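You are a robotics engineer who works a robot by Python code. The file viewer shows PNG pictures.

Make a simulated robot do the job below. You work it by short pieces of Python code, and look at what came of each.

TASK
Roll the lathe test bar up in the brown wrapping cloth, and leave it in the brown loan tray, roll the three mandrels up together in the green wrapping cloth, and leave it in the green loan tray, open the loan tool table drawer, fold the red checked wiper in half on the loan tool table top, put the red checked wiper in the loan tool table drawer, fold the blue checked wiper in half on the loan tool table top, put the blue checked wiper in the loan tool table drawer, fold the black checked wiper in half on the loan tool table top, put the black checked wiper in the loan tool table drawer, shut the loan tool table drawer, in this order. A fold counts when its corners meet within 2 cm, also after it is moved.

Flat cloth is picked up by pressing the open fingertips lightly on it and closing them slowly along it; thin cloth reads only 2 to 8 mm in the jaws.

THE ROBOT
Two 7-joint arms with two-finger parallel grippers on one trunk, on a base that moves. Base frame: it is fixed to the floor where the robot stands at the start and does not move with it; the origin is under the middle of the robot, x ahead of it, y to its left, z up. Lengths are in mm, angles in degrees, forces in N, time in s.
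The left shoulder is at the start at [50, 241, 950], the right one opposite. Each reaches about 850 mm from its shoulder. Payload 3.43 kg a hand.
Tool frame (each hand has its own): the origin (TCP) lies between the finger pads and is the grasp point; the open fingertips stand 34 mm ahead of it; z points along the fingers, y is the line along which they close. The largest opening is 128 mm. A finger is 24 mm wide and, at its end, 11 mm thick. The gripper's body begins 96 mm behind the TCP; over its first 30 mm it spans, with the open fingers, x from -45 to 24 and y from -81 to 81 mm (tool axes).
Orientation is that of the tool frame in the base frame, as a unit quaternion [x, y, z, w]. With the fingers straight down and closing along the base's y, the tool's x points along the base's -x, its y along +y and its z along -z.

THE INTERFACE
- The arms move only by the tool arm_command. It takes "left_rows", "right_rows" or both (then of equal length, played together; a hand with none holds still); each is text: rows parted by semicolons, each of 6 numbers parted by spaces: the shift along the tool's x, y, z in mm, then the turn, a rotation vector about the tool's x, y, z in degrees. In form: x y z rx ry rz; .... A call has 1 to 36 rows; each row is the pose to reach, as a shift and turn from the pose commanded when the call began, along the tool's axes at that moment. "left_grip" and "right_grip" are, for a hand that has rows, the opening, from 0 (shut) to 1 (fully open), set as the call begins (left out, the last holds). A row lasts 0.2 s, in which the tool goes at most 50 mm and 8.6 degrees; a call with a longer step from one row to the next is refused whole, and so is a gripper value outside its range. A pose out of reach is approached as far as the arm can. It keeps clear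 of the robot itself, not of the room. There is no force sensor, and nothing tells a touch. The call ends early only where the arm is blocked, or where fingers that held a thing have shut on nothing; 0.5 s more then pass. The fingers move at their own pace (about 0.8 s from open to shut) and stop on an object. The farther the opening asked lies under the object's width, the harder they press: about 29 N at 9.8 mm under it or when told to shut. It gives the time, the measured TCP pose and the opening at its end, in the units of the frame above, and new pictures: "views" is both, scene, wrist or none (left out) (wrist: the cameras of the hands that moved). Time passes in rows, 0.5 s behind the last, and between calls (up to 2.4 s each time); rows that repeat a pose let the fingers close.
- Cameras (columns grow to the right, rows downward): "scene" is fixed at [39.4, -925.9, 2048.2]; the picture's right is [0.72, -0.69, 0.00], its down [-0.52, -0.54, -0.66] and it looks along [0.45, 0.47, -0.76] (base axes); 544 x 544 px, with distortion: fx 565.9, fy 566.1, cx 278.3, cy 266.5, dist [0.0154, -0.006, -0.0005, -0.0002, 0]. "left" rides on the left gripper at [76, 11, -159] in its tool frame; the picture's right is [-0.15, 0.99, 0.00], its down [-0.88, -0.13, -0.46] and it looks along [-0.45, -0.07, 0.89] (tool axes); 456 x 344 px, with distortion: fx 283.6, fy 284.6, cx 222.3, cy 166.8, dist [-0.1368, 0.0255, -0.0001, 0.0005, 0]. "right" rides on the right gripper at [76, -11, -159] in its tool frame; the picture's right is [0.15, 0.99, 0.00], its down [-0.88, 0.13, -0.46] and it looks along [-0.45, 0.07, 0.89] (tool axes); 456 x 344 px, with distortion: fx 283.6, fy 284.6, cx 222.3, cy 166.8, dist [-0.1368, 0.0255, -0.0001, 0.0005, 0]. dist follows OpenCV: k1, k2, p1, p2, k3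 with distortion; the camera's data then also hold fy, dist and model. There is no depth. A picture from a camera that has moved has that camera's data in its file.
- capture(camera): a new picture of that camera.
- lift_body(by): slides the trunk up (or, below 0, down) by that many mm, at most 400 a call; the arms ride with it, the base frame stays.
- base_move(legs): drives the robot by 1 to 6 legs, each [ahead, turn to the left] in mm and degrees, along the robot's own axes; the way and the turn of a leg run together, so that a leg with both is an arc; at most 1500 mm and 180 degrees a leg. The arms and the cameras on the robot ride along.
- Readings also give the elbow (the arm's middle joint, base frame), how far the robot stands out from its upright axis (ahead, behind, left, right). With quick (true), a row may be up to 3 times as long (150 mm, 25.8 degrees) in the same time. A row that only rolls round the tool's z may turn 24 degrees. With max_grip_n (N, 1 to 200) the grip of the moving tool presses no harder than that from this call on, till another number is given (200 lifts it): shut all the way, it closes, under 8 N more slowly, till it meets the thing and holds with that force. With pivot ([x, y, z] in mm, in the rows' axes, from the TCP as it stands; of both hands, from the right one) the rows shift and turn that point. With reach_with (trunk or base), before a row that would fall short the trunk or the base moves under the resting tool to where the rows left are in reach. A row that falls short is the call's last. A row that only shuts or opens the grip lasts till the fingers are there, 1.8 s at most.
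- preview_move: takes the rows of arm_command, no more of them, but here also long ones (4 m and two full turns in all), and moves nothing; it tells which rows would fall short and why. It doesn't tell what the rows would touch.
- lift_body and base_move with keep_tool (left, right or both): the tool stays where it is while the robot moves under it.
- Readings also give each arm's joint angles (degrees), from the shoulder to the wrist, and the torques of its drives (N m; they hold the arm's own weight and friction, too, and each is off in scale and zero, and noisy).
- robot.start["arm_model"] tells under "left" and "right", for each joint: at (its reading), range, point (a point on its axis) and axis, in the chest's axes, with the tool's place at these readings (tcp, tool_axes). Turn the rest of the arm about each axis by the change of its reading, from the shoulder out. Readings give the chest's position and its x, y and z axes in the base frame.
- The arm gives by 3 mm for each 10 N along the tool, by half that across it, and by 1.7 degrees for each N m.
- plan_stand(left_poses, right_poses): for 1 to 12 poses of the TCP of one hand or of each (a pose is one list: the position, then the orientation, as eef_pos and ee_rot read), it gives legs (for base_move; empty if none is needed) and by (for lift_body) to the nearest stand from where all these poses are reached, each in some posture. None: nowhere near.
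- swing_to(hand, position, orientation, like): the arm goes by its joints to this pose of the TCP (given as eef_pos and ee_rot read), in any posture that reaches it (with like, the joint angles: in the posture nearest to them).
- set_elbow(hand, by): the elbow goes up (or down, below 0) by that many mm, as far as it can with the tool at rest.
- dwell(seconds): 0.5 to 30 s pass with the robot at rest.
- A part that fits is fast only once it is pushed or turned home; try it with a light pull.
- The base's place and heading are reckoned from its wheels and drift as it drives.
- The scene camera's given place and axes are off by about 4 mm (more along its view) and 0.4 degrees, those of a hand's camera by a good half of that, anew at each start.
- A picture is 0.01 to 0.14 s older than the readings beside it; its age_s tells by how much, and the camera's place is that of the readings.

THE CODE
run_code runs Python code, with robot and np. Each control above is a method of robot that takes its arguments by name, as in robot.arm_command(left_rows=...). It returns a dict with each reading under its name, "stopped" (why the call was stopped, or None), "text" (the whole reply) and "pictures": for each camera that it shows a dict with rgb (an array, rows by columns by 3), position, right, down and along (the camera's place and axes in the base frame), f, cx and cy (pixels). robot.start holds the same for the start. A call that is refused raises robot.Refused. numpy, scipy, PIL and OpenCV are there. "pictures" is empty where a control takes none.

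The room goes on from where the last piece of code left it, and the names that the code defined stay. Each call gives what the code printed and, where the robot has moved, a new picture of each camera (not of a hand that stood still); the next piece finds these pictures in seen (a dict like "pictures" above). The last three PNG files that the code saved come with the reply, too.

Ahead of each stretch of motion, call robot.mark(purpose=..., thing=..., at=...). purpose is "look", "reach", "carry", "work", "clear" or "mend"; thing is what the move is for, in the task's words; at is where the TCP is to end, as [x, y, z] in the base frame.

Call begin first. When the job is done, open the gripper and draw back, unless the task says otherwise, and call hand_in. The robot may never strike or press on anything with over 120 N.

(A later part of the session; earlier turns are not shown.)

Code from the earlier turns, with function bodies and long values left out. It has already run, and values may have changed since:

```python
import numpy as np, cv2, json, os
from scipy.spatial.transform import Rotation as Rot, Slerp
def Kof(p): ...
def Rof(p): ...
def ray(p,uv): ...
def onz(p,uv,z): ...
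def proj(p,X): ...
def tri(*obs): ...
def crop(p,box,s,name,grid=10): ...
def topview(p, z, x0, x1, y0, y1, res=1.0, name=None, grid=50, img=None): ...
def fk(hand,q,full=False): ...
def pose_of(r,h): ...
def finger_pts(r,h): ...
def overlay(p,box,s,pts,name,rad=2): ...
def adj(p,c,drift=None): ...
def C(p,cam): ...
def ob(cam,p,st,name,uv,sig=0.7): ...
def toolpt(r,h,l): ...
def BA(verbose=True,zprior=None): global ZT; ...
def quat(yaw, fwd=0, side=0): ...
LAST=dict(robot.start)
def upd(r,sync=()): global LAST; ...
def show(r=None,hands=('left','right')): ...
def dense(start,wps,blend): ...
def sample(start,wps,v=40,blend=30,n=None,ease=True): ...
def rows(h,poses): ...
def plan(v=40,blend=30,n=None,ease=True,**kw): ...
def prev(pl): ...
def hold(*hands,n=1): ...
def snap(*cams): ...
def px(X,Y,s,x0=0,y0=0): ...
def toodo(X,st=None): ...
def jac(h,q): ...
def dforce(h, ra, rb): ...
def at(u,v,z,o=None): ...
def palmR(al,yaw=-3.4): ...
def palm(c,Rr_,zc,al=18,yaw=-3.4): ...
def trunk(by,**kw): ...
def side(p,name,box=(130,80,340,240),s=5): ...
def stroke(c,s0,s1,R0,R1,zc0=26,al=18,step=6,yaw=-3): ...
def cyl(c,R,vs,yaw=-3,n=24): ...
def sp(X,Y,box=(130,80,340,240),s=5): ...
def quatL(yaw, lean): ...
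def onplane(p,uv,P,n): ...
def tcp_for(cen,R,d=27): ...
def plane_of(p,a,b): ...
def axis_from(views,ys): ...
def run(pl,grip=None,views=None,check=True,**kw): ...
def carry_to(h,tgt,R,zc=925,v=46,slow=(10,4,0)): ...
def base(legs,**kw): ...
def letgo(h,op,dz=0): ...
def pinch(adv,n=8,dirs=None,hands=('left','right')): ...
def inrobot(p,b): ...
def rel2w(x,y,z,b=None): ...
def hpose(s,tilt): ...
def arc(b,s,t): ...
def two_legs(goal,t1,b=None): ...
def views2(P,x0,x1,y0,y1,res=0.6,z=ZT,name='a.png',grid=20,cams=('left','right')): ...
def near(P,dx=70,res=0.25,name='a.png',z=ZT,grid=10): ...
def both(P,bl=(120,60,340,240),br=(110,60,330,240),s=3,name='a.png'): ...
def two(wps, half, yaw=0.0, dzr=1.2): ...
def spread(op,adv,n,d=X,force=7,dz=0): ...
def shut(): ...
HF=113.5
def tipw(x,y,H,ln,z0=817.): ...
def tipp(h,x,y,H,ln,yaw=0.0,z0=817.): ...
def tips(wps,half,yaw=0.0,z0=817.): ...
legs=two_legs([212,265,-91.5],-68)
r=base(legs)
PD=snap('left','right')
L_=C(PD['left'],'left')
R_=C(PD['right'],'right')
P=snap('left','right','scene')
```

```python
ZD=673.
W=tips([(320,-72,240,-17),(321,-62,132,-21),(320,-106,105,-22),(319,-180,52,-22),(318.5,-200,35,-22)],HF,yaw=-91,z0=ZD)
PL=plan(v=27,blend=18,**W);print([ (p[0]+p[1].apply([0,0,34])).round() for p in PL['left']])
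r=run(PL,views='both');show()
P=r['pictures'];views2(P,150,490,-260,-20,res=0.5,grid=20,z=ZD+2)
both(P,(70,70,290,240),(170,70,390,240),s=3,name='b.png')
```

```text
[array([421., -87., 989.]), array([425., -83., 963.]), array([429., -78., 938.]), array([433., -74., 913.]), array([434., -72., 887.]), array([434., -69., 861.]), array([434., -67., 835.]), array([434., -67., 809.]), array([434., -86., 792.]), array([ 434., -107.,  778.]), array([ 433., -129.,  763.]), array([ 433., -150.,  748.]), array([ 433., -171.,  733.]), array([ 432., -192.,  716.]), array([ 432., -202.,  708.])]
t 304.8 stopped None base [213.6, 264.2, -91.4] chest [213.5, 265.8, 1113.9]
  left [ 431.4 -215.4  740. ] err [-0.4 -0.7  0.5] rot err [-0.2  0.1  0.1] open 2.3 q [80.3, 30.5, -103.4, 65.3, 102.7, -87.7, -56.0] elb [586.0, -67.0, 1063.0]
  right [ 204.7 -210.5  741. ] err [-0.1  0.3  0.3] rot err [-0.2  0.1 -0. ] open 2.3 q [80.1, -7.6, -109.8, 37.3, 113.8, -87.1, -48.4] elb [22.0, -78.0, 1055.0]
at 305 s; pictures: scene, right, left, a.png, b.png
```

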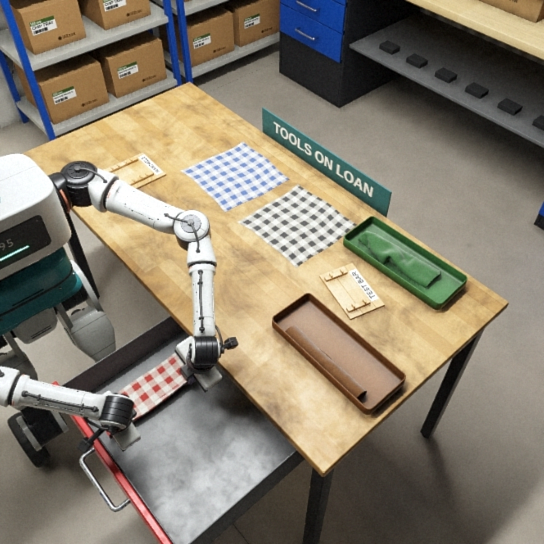

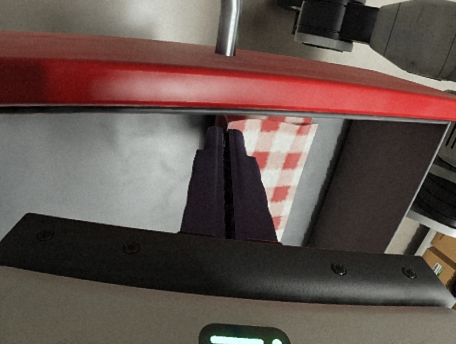

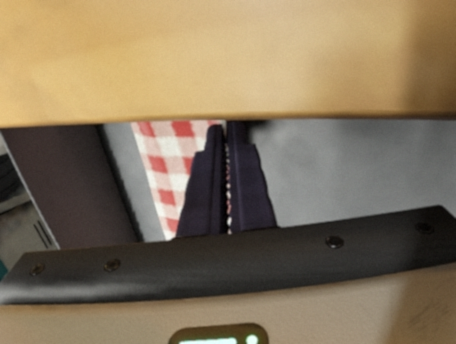

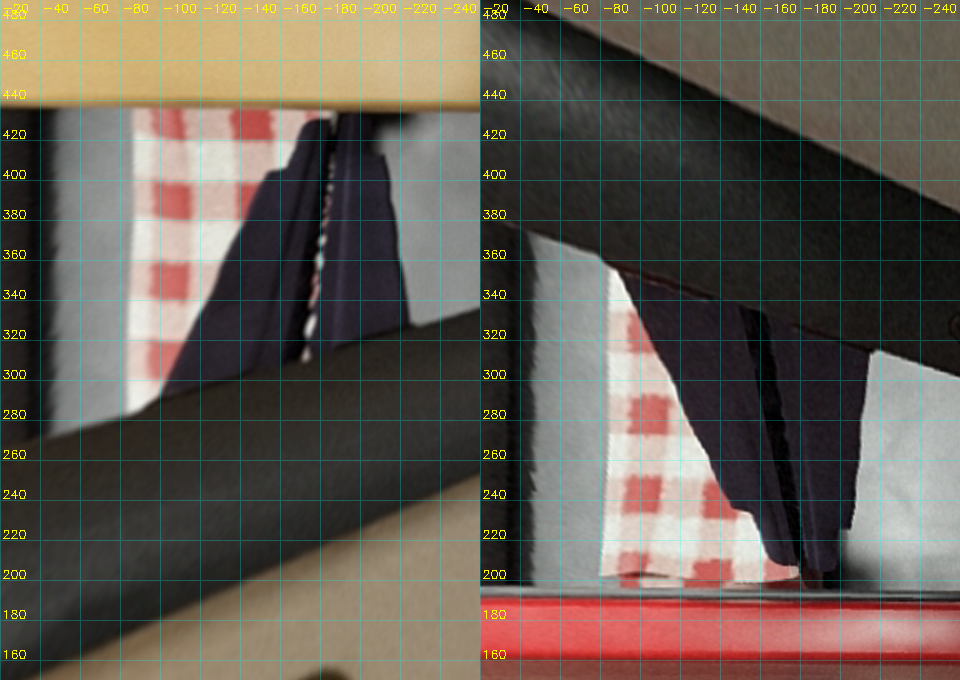

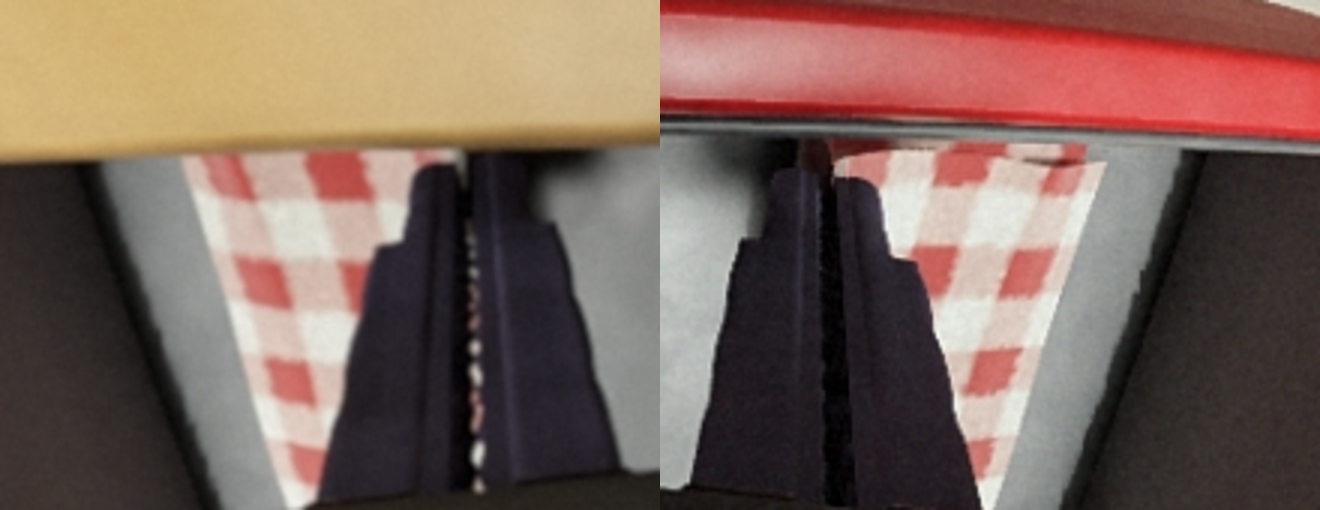

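```python
hd=LAST['robot x, y, heading'][2];cp=rel2w(550,0,0)
robot.mark(purpose='clear',thing='red checked wiper',at=rel2w(550,115,965).tolist())
run(hold('left','right'),grip={'left':44,'right':44},max_grip_n=200)
W=tips([(318.5,-210,75,-19),(316,-225,170,-8),(cp[0],cp[1],258,0)],115,yaw=hd,z0=ZD)
print(cp);PL=plan(v=40,blend=30,**W);print([ (p[0]+p[1].apply([0,0,34])).round() for p in PL['right']])
```

```text
[ 200.2 -285.6    0. ]
[array([ 204., -202.,  727.]), array([ 203., -209.,  762.]), array([ 202., -215.,  797.]), array([ 199., -221.,  833.]), array([ 180., -233.,  860.]), array([ 153., -248.,  881.]), array([ 126., -262.,  901.]), array([  99., -276.,  922.]), array([  85., -283.,  932.])]
at 307 s; pictures: scene, right, left
```

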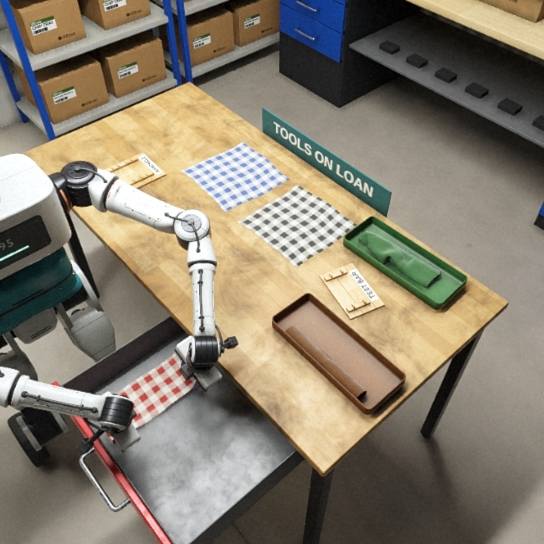

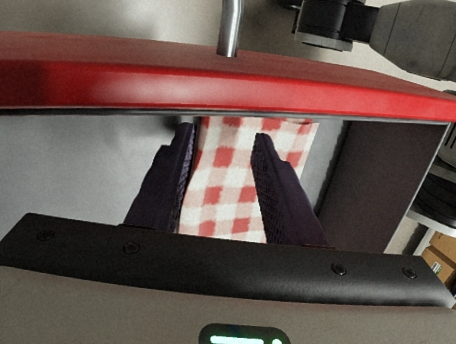

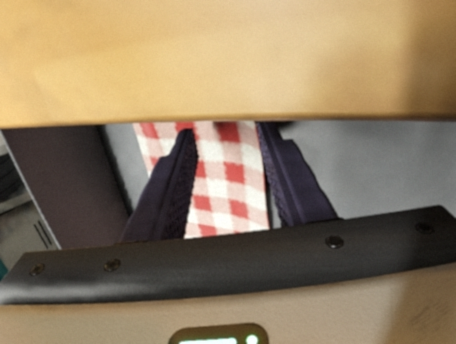

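```python
W=tips([(318.5,-210,75,-19),(317,-222,160,-9),(314,-235,255,0)],115,yaw=hd,z0=ZD)
r=run(plan(v=40,blend=30,**W),views='both');show()
P=r['pictures'];PRD=P;views2(P,150,490,-260,-20,res=0.4,grid=20,z=ZD+3)
crop(P['scene'],(100,340,230,440),8,'b.png',grid=0)
```

```text
t 308.7 stopped None base [213.6, 264.2, -91.4] chest [213.6, 265.7, 1112.6]
  left [ 428.8 -237.5  963.1] err [-0.2  0.3  1.1] rot err [-0.3 -0.2  0. ] open 44.5 q [105.2, 43.1, -96.0, 91.6, 100.8, -94.2, -41.5] elb [644.0, -29.0, 1173.0]
  right [ 199.2 -232.6  963.7] err [ 0.2 -0.4  0.5] rot err [-0.1  0.2  0. ] open 43.9 q [110.1, 6.4, -104.0, 72.2, 112.5, -85.7, -27.8] elb [-53.0, -70.0, 1215.0]
at 309 s; pictures: scene, right, left, a.png, b.png
```

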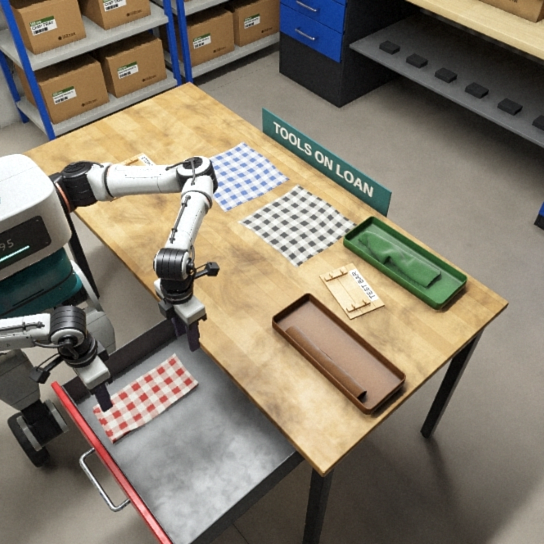

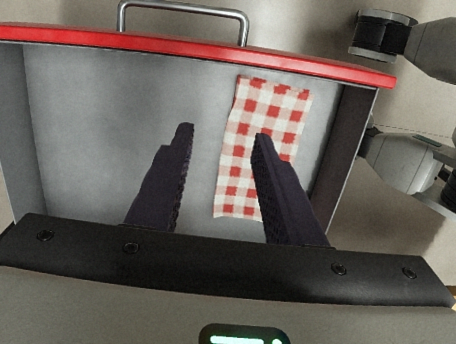

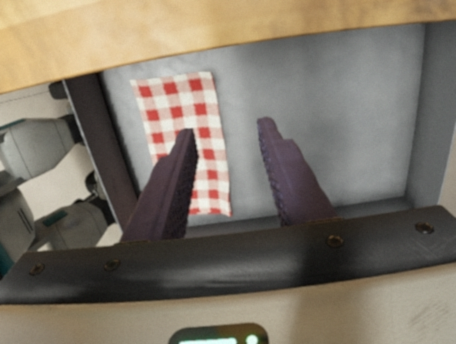

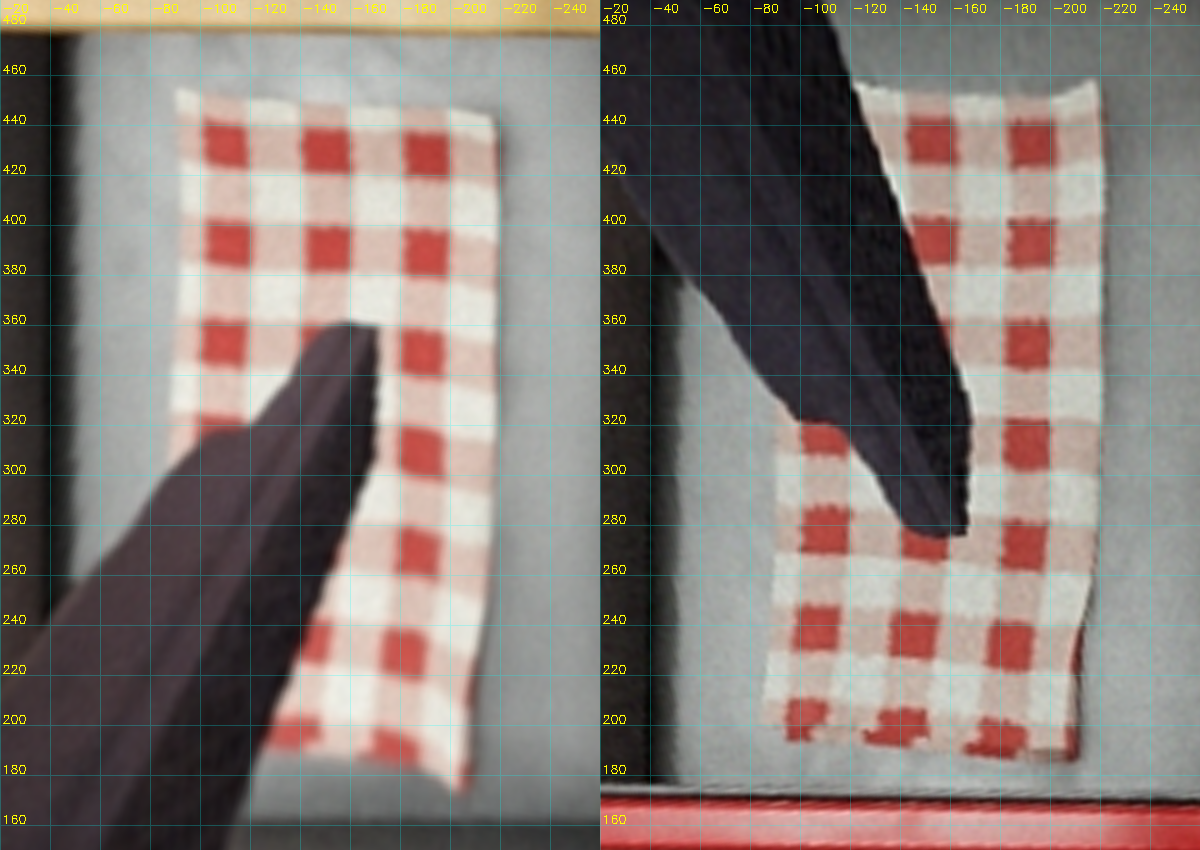

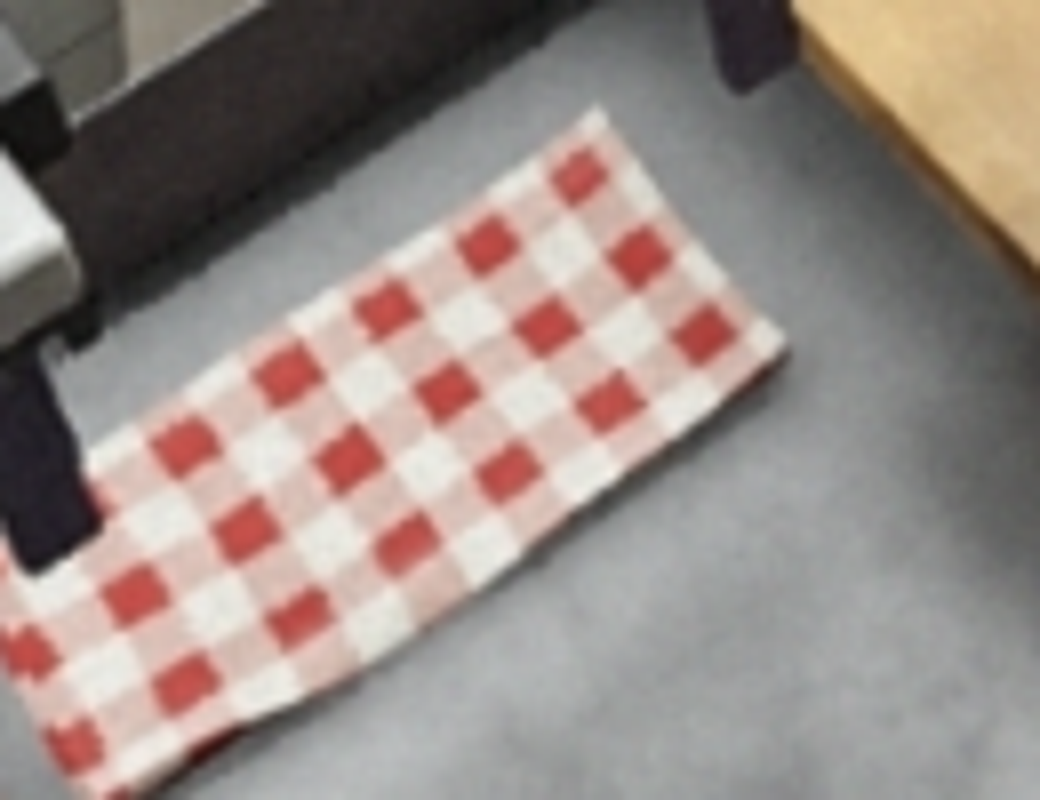

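```python
def press_fold(xl,yl,xr,yr,out=-1,yaw=-91,z0=ZD,op=44,Hend=6.5):
    # (x,y) of the raised fold edge under each hand; out: sign of y pointing away from the wiper's body
    off=op/2+5.5;W={}
    for h,x,y in (('left',xl,yl),('right',xr,yr)):
        W[h]=[tipp(h,x,y+out*(off-3),60,0,yaw,z0),tipp(h,x,y+out*(off-3),25,0,yaw,z0)]
    pl=plan(v=42,blend=30,**W)
    for h,x,y in (('left',xl,yl),('right',xr,yr)):
        pl[h]+=[tipp(h,x,y+out*(off+d),H,0,yaw,z0) for d,H in ((0,18),(4,12),(6,Hend))]
    return pl
robot.mark(purpose='work',thing='red checked wiper',at=[434,-254,713])
R0=LAST
r=run(press_fold(433,-220,205,-210),views='both');show();print(dforce('left',R0,LAST),dforce('right',R0,LAST))
both(r['pictures'],(70,70,290,240),(170,70,390,240),s=3,name='b.png')
```

```text
t 311.1 stopped None base [213.6, 264.2, -91.4] chest [213.3, 266.7, 1113.5]
  left [ 432.4 -253.8  716.3] err [-0.6 -0.3  2.8] rot err [ 0.   0.1 -0. ] open 44.6 q [80.2, 37.8, -104.9, 80.6, 85.5, -68.1, -44.6] elb [620.0, -48.0, 1065.0]
  right [ 204.7 -243.5  718. ] err [-0.3  0.   3.3] rot err [ 0.1 -0.1 -0. ] open 44.2 q [85.5, -0.5, -116.9, 60.8, 99.9, -64.4, -30.6] elb [-17.0, -86.0, 1080.0]
[-1.4 -3.9 -1.4] [-3.   0.8  7.3]
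at 311 s; pictures: scene, right, left, b.png
```

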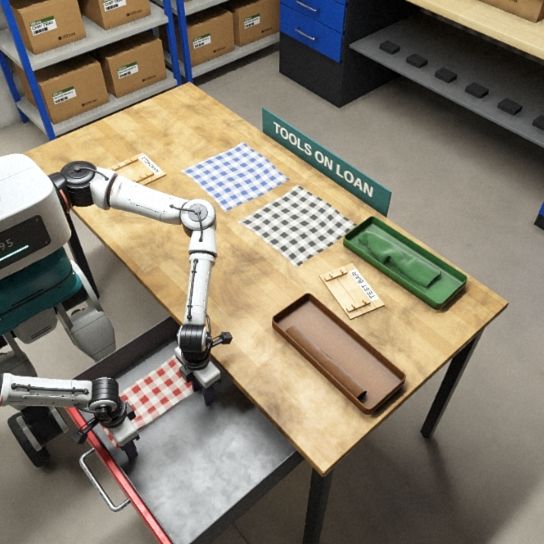

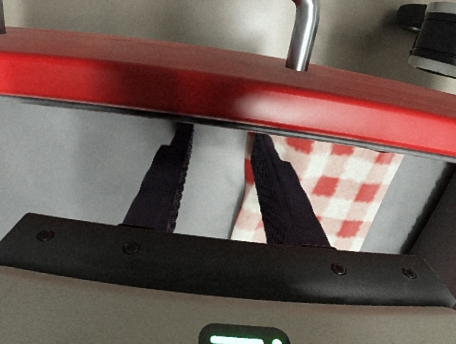

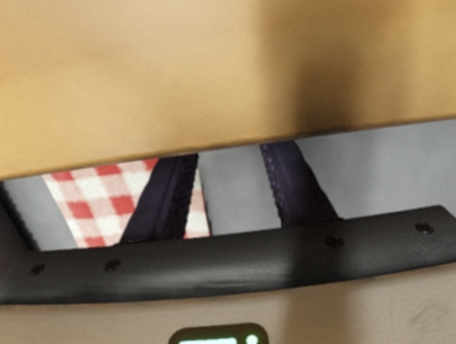

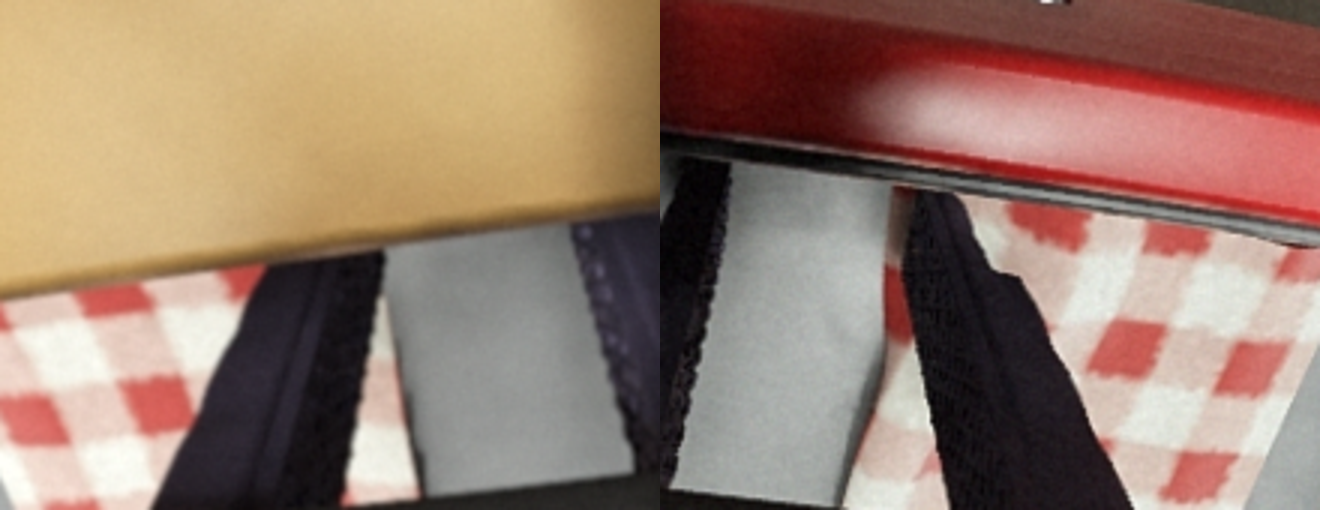

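```python
robot.mark(purpose='clear',thing='red checked wiper',at=[429,-240,900])
W=tips([(318,-248,70,0),(315,-238,170,0)],115,yaw=hd,z0=ZD)
r=run(plan(v=40,blend=30,**W),views='both');show()
P=r['pictures'];views2(P,150,490,-260,-20,res=0.4,grid=20,z=ZD+5)
crop(P['scene'],(80,340,220,460),8,'b.png',grid=0)
```

```text
t 312.8 stopped None base [213.6, 264.2, -91.4] chest [213.4, 265.7, 1114.0]
  left [ 429.4 -240.4  878.3] err [-0.6  0.4  1.3] rot err [-0.2  0.  -0.1] open 44.5 q [95.9, 43.9, -98.2, 92.9, 94.0, -85.5, -41.2] elb [647.0, -33.0, 1136.0]
  right [ 199.  -235.6  878.4] err [-1.  -0.4  0.2] rot err [-0.  -0.1  0. ] open 43.9 q [101.9, 6.3, -107.9, 73.8, 106.3, -77.8, -26.3] elb [-53.0, -82.0, 1172.0]
at 313 s; pictures: scene, right, left, a.png, b.png
```

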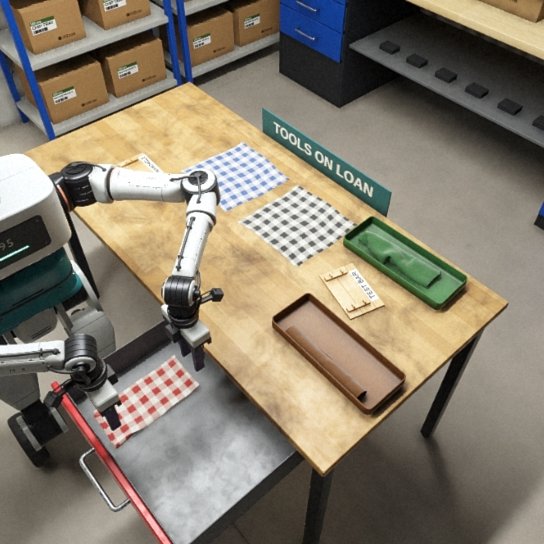

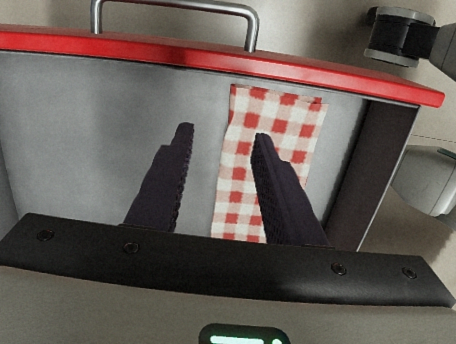

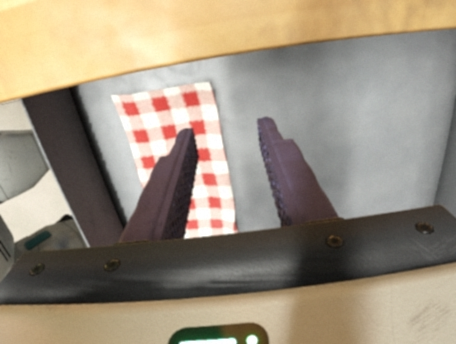

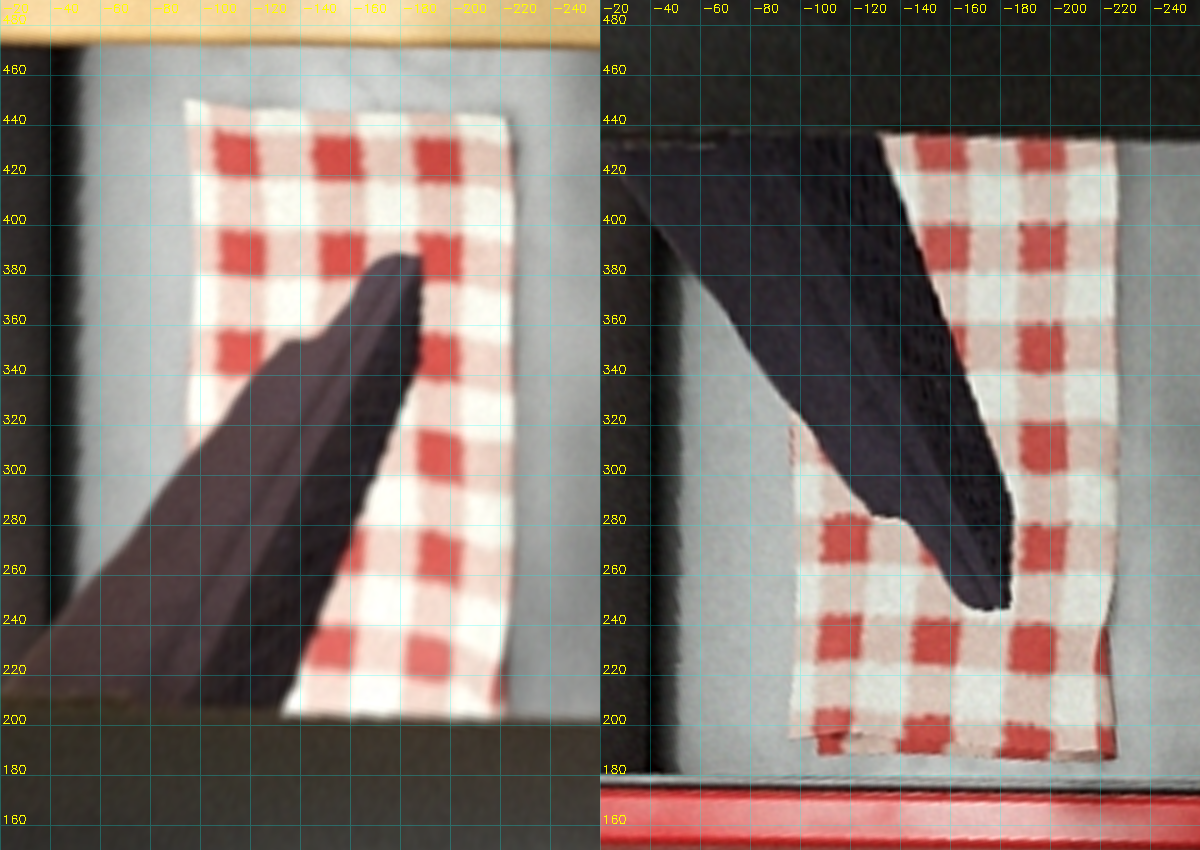

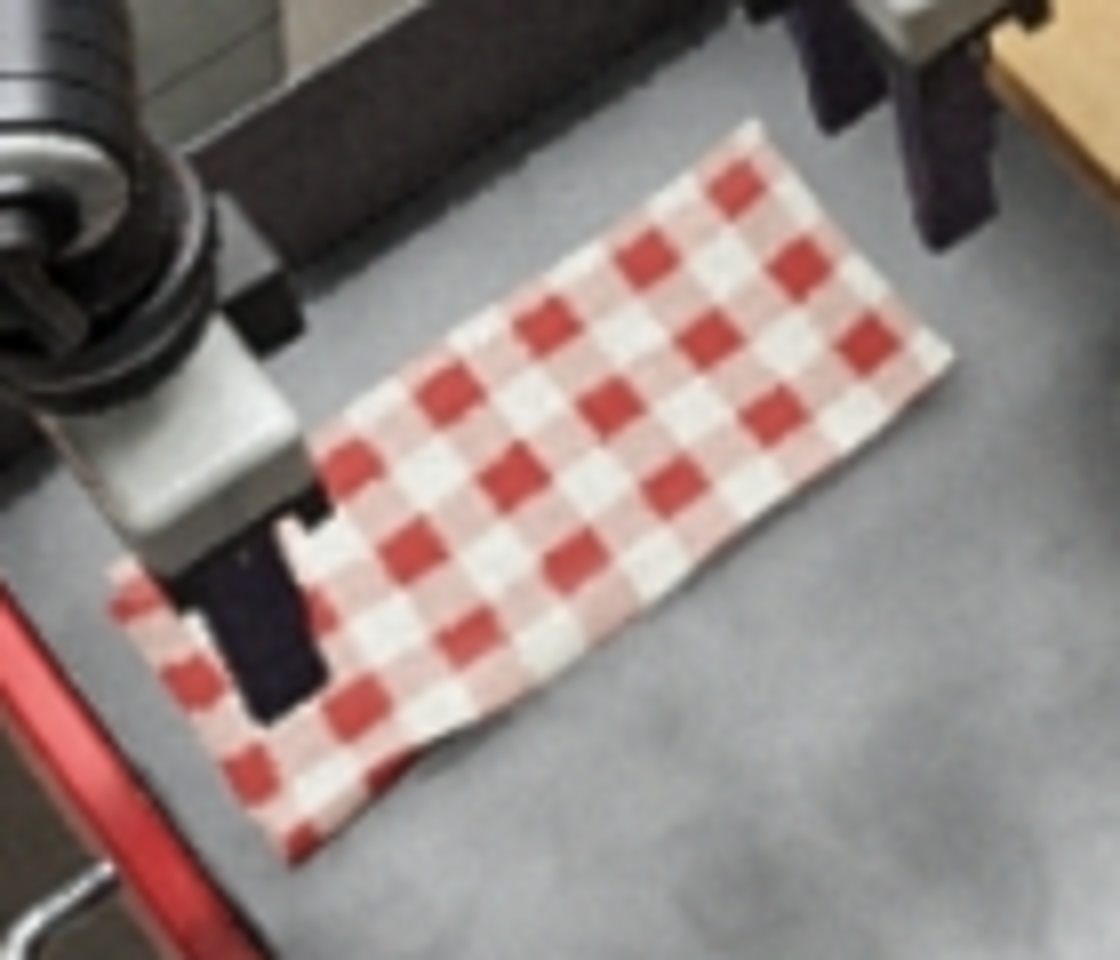

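```python
ZD=677.
cp=rel2w(555,0,0)
robot.mark(purpose='reach',thing='blue checked wiper',at=[985,370,853])
W=tips([(290,-250,100,0),(cp[0],cp[1],112,0)],115,yaw=hd)
run(plan(v=42,blend=30,**W));show()
for t1 in (50,60,70): 
    legs=two_legs([345,300,-4.5],t1);print(legs,arc(LAST['robot x, y, heading'],*legs[0]))
```

```text
t 314.5 stopped None base [213.6, 264.2, -91.4] chest [213.6, 265.7, 1114.0]
  left [ 314.9 -293.3  963.9] err [-0.1  0.1  0.9] rot err [-0.  -0.1 -0.1] open 44.5 q [102.4, 19.7, -94.9, 68.2, 101.0, -93.8, -41.6] elb [531.0, -85.0, 1177.0]
  right [  84.6 -288.5  964.3] err [-0.5 -0.7  0.1] rot err [ 0.1 -0.1  0. ] open 43.9 q [108.3, 17.9, -105.7, 67.0, 110.0, -88.0, -43.8] elb [-114.0, -62.0, 1204.0]
[[-126.4, 50.0], [199.4, 36.9]] [164.6 376.4 -41.4]
[[-113.5, 60.0], [194.5, 26.9]] [161.7 359.4 -31.4]
[[-99.6, 70.0], [188.6, 16.9]] [161.8 342.1 -21.4]
at 314 s; pictures: scene, right, left
```

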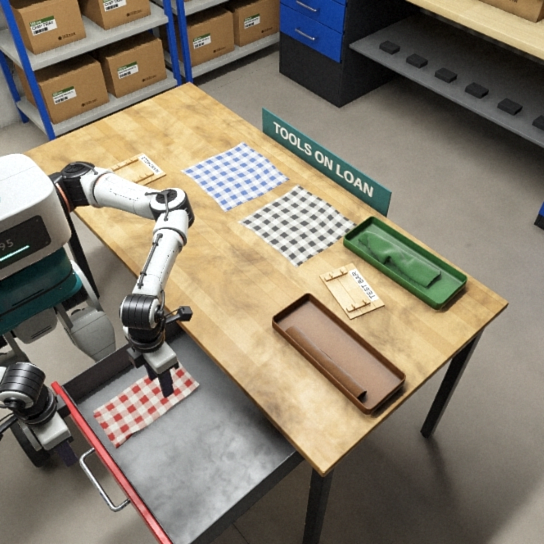

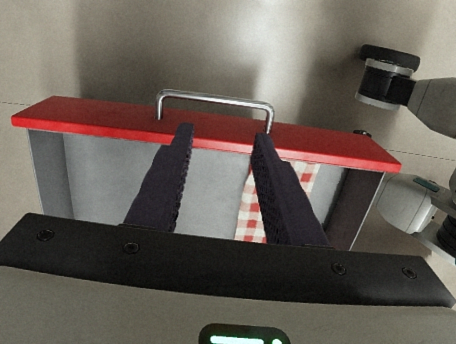

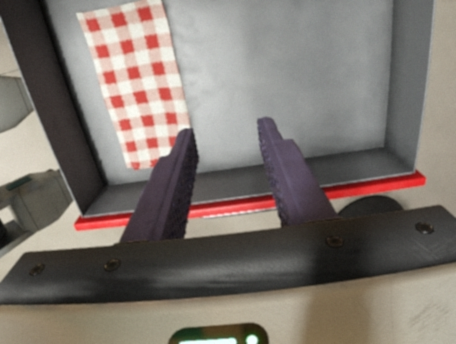

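```python
def fakecam(h,pos,R):
    p=snap(h)[h];q,Q=pose_of(LAST,h);p=C(p,h);D=R*Q.inv();o=dict(p)
    o['position']=np.array(pos)+D.apply(p['position']-q)
    for k in ('right','down','along'): o[k]=D.apply(p[k])
    return o
def relray(p,uv,b):
    a=np.radians(b[2]);out=[]
    for z in (700,750,790,818,850,900,950):
        q=onz(p,uv,z);d=q[:2]-np.array(b[:2]);out.append((z,int(d@[np.cos(a),np.sin(a)]),int(d@[-np.sin(a),np.cos(a)])))
    return out
b1=[321.5,403,-0.9];b2=[213.5,264.7,-91.4]
c1=fakecam('left',[635.1,364.6,1082.3],quat(-90));c2=fakecam('left',[596.6,357.4,860.5],quat(-90,fwd=-18));c3=fakecam('right',[596.8,128.1,861.4],quat(90,fwd=-18))
print('t233 upper',relray(c1,(105,165),b1));print('t233 R',relray(fakecam('right',[634.8,135.9,1083.3],quat(90)),(310,235),b1))
print('t257 L lower',relray(c2,(97,183),b1));print('t257 L upper',relray(c2,(52,240),b1),relray(c2,(18,40),b1));print('t257 R',relray(c3,(323,240),b1))
L_=C(PD['left'],'left');R_=C(PD['right'],'right')
print('t298 L upper',relray(L_,(137,235),b2));print('t298 L lower',relray(L_,(107,165),b2));print('t298 R upper',relray(R_,(334,170),b2))
```

```text
t233 upper [(700, 27, -195), (750, 55, -174), (790, 77, -156), (818, 92, -144), (850, 110, -130), (900, 137, -108), (950, 165, -86)]
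t233 R [(700, 36, 86), (750, 64, 47), (790, 85, 15), (818, 100, -6), (850, 118, -31), (900, 145, -70), (950, 172, -110)]
t257 L lower [(700, -26, -176), (750, 32, -142), (790, 79, -114), (818, 112, -95), (850, 150, -73), (900, 208, -39), (950, 267, -4)]
t257 L upper [(700, -246, -347), (750, -151, -285), (790, -75, -235), (818, -22, -200), (850, 37, -160), (900, 132, -98), (950, 227, -36)] [(700, -89, 66), (750, -20, 61), (790, 34, 56), (818, 73, 53), (850, 117, 50), (900, 186, 44), (950, 255, 39)]
t257 R [(700, -19, -23), (750, 39, -75), (790, 85, -118), (818, 118, -147), (850, 156, -181), (900, 214, -233), (950, 272, -286)]
t298 L upper [(700, -9, -161), (750, 32, -115), (790, 66, -78), (818, 89, -52), (850, 116, -22), (900, 158, 23), (950, 200, 69)]
t298 L lower [(700, -20, 45), (750, 23, 70), (790, 57, 90), (818, 81, 104), (850, 109, 119), (900, 152, 144), (950, 195, 169)]
t298 R upper [(700, -8, 166), (750, 32, 139), (790, 66, 118), (818, 89, 103), (850, 116, 87), (900, 158, 60), (950, 199, 34)]
at 314 s; pictures: none, as the robot has not moved
```

```python
legs=two_legs([345,300,-4.5],70)
r=base(legs);print(r['text'][-200:])
PW=snap('left','right');views2(PW,800,1160,80,440,res=0.5,grid=20)
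```

```text
t 319.4 stopped None base [338.8, 302.8, -5.8] chest [341.9, 298.9, 1114.0]
  left [906.5 357.9 964.2] err [0. 0. 0.] rot err [0. 0. 0.] open 44.5 q [102.4, 19.9, -94.7, 68.4, 100.9, -93.7, -41.4] elb [716.0, 590.0, 1176.0]
  right [884.8 129.4 964.6] err [0. 0. 0.] rot err [0. 0. 0.] open 43.9 q [108.3, 17.8, -105.5, 67.1, 109.8, -88.1, -43.7] elb [645.0, -52.0, 1203.0]
 y, heading: [338.8, 302.8, -5.8]
stands out: [620.0, 280.0, 390.0, 390.0]
chest position: [341.9, 298.9, 1114.0]
chest axes: [[0.9946, -0.1034, 0.0002], [0.1034, 0.9946, 0.0001], [-0.0002, 0.0, 1.0]]
at 319 s; pictures: scene, right, left, a.png
```

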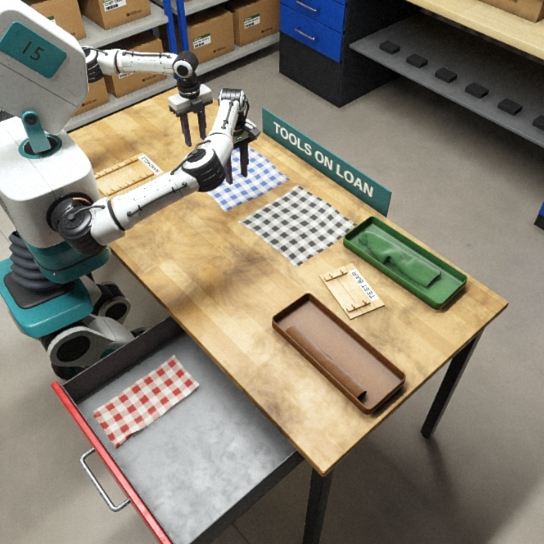

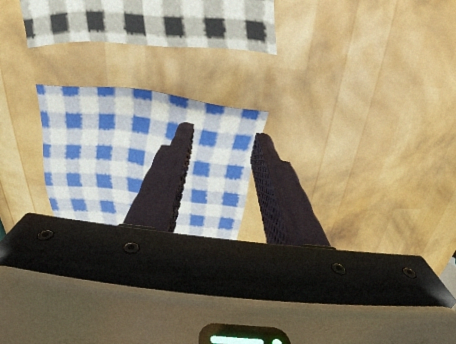

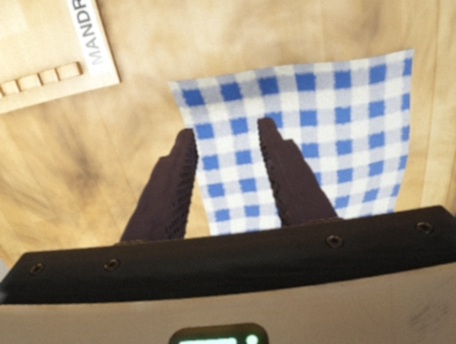

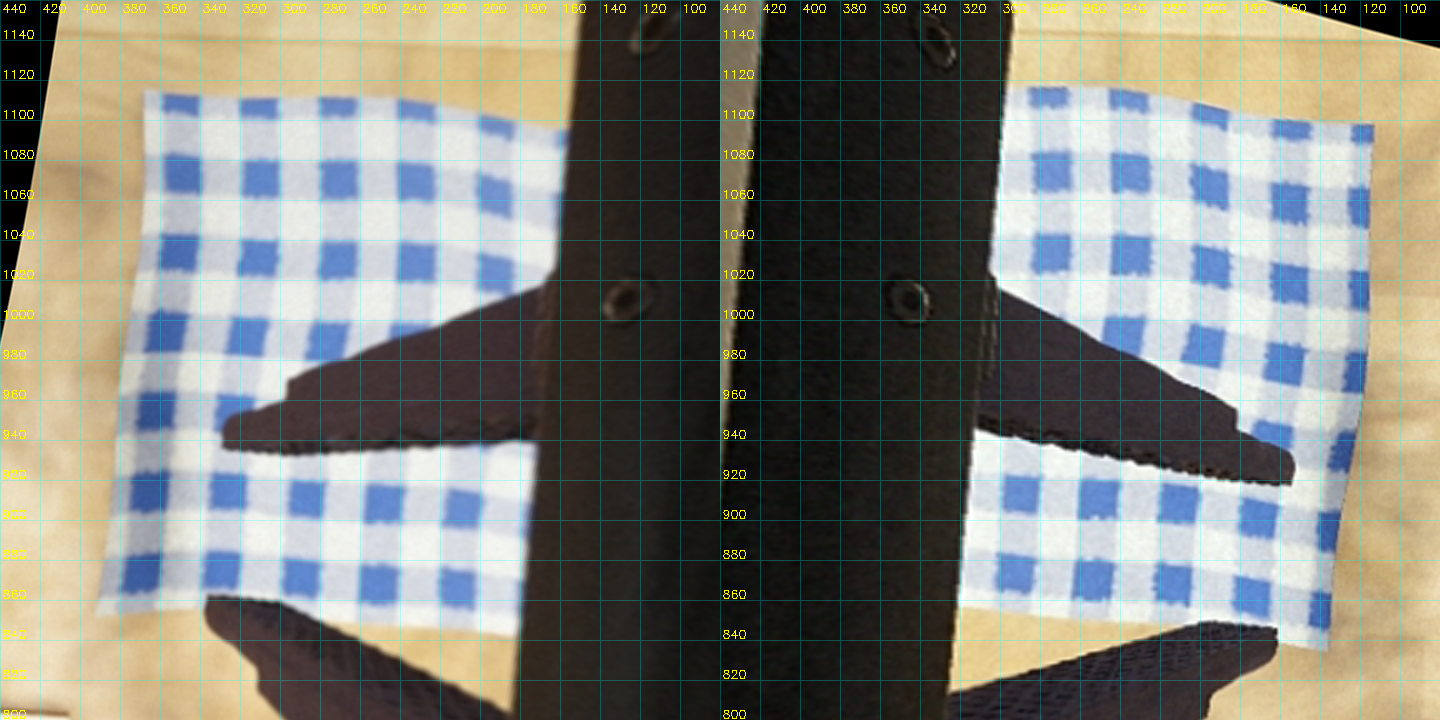

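```python
YB=-4.6
def ph(h,x,y,z,yaw,ln=0): return (np.array([x,y,z+(1.2 if h=='right' else 0)],float),Rot.from_euler('z',yaw,degrees=True)*quat(-90 if h=='left' else 90,fwd=ln))
PL=plan(v=36,blend=25,left=[ph('left',978,364,895,YB),ph('left',984,364,852,YB)],right=[ph('right',959,132,895,YB),ph('right',965.5,132,852,YB)]);prev(PL)
for dx in (5,10): prev(plan(v=36,blend=25,right=[ph('right',959+dx,132,895,YB),ph('right',965.5+dx,132,852,YB)]))
```

```text
5 rows: every row is in reach
6 rows: every row is in reach
6 rows: every row is in reach
at 319 s; pictures: scene
```

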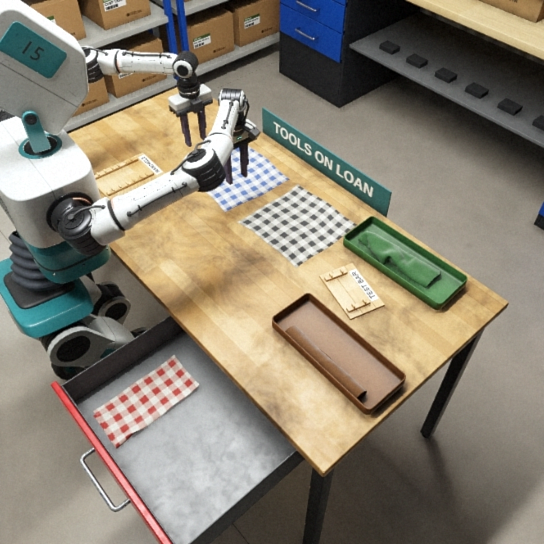

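```python
robot.mark(purpose='reach',thing='blue checked wiper',at=[984,364,853])
r=run(plan(v=36,blend=25,left=[ph('left',976,364,895,YB),ph('left',984,364,860,YB)],right=[ph('right',957,132,895,YB),ph('right',965,132,860,YB)]),views='wrist');show()
near(r['pictures'],dx=80,res=0.28)
```

```text
t 321.1 stopped None base [339.2, 302.7, -5.8] chest [342.6, 298.8, 1114.0]
  left [984.6 364.  859.4] err [ 0.6  0.  -0.6] rot err [0.2 0.1 0.1] open 44.5 q [90.0, 6.6, -95.9, 35.6, 94.7, -86.7, -59.7] elb [727.0, 517.0, 1112.0]
  right [965.4 132.  860.7] err [ 0.4  0.  -0.5] rot err [ 0.1  0.2 -0.1] open 43.9 q [91.6, -1.4, -105.0, 25.0, 104.6, -85.3, -65.7] elb [678.0, 49.0, 1117.0]
at 321 s; pictures: scene, right, left, a.png
```

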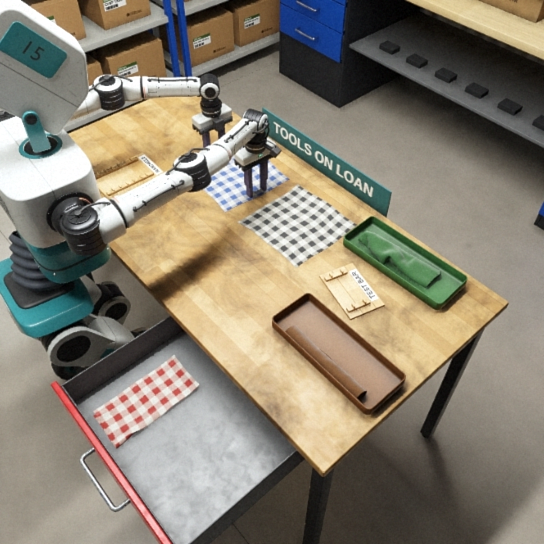

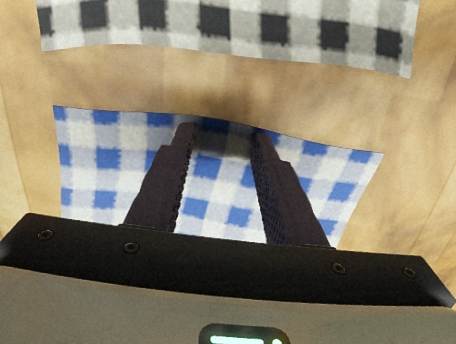

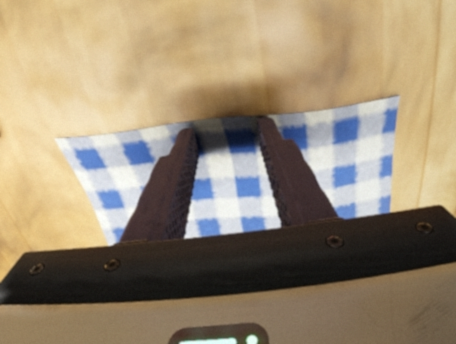

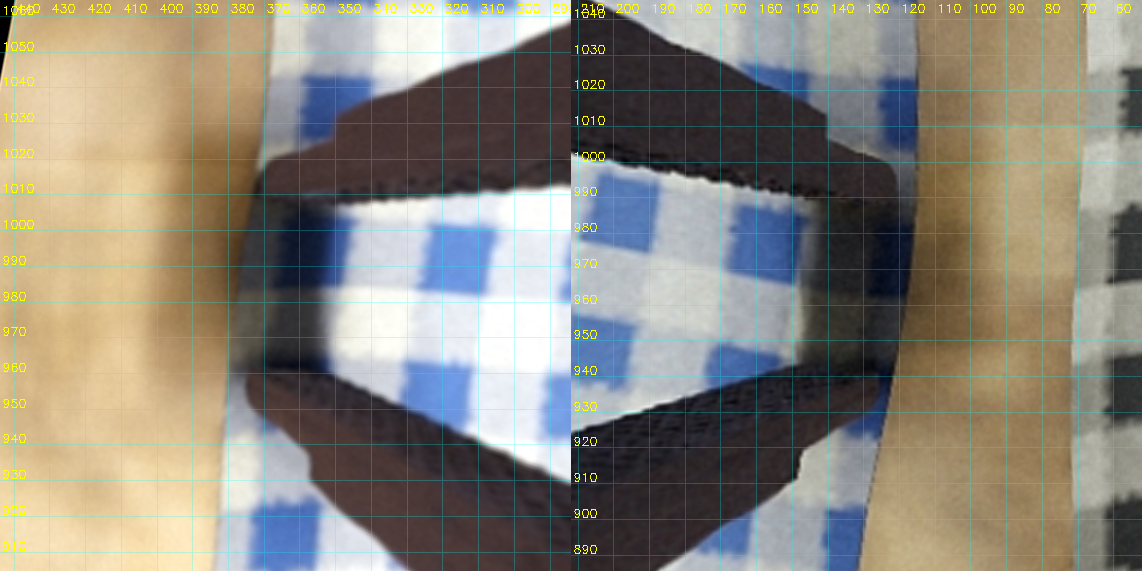

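```python
R0=LAST
run(plan(n=2,left=[ph('left',984,364.5,852.3,YB)],right=[ph('right',963.5,133,852.5,YB)]),check=False);show()
print(dforce('left',R0,LAST),dforce('right',R0,LAST))
r=shut();show()
both(r['pictures'],(40,70,420,240),(40,70,420,240),s=2)
```

```text
t 321.7 stopped None base [339.2, 302.7, -5.8] chest [341.7, 298.8, 1114.2]
  left [984.6 364.4 854.8] err [ 0.6 -0.1  2.5] rot err [ 0.2 -0.1  0.1] open 44.5 q [89.4, 6.6, -95.9, 35.5, 94.3, -86.2, -59.7] elb [727.0, 517.0, 1109.0]
  right [964.3 132.9 856.3] err [ 0.8 -0.1  2.6] rot err [ 0.2 -0.  -0.2] open 43.9 q [91.2, -0.9, -105.0, 26.3, 104.1, -84.5, -64.7] elb [678.0, 46.0, 1116.0]
[-0.4  0.9  4.9] [ 0.7 -1.2  5.9]
openings [2.9, 2.9] [2.6, 2.6] 325.7 326.4
t 326.4 stopped None base [339.3, 302.7, -5.8] chest [341.7, 298.9, 1114.0]
  left [984.2 364.8 854.8] err [0.2 0.3 2.5] rot err [-0.2 -0.1  0.1] open 2.6 q [89.3, 7.1, -95.5, 36.1, 94.2, -86.1, -59.7] elb [727.0, 520.0, 1109.0]
  right [963.3 133.4 856.3] err [-0.2  0.4  2.6] rot err [-0.2 -0.3 -0.2] open 2.6 q [91.4, -0.3, -104.9, 28.0, 103.7, -84.2, -63.7] elb [678.0, 43.0, 1117.0]
at 326 s; pictures: scene, right, left, a.png
```

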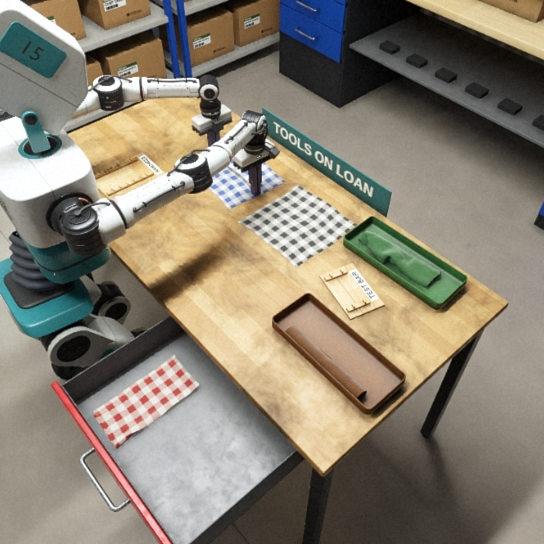

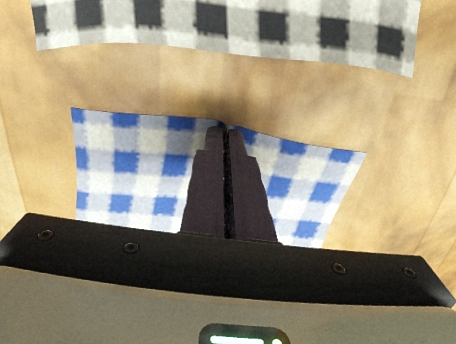

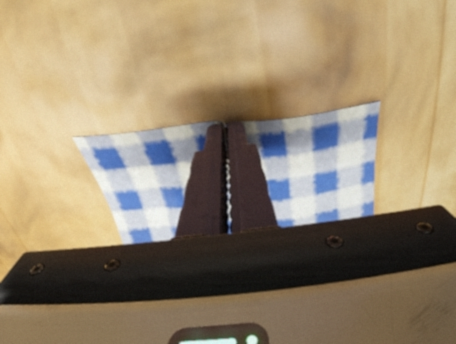

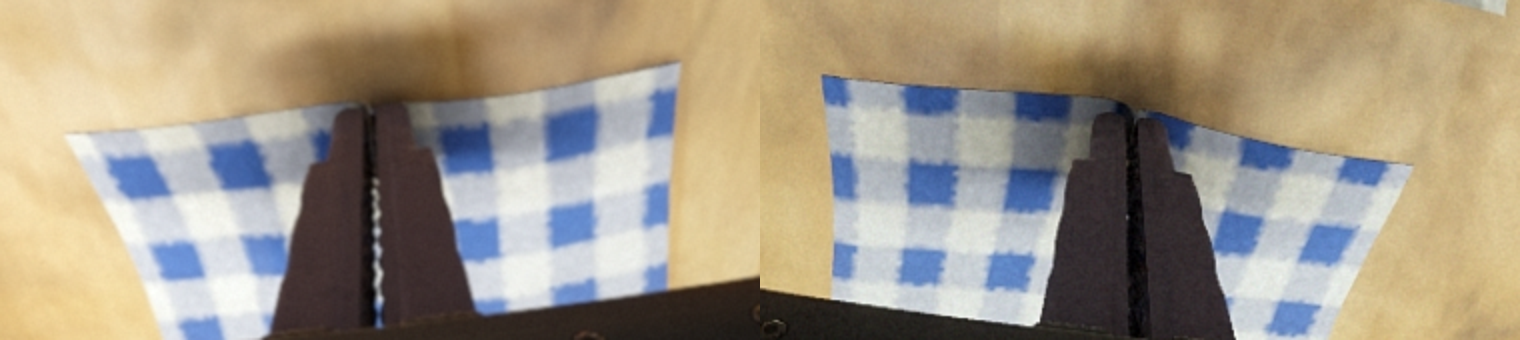

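```python
HB_=116.2
def along(c,yaw,d): 
    a=np.radians(yaw);return (c[0]+d*np.cos(a),c[1]+d*np.sin(a))
cB=(973.8,248.9);YB2=-5.0
robot.mark(purpose='work',thing='blue checked wiper',at=[835,376,860])
W=tips([(*along(cB,YB2,-4),50,4),(*along(cB,YB2,-18),132,14)],HB_,yaw=YB2)
r=run(plan(v=26,blend=30,**W),views='both');show()
both(r['pictures'],(130,40,330,240),(120,40,320,240),s=3,name='b.png')
P=r['pictures'];L_=C(P['left'],'left');R_=C(P['right'],'right')
```

```text
t 328.7 stopped None base [339.2, 302.7, -5.8] chest [342.6, 298.8, 1113.7]
  left [958.  367.  982.3] err [0.2 0.1 0.3] rot err [-0.2  0.4  0.2] open 2.6 q [104.8, 22.4, -96.4, 70.9, 92.9, -84.7, -40.5] elb [711.0, 603.0, 1187.0]
  right [937.1 135.7 983. ] err [-0.4  0.3 -0.2] rot err [-0.1  0.   0.2] open 2.5 q [110.9, 16.4, -107.4, 67.5, 102.3, -78.3, -42.4] elb [644.0, -45.0, 1216.0]
at 329 s; pictures: scene, right, left, b.png
```

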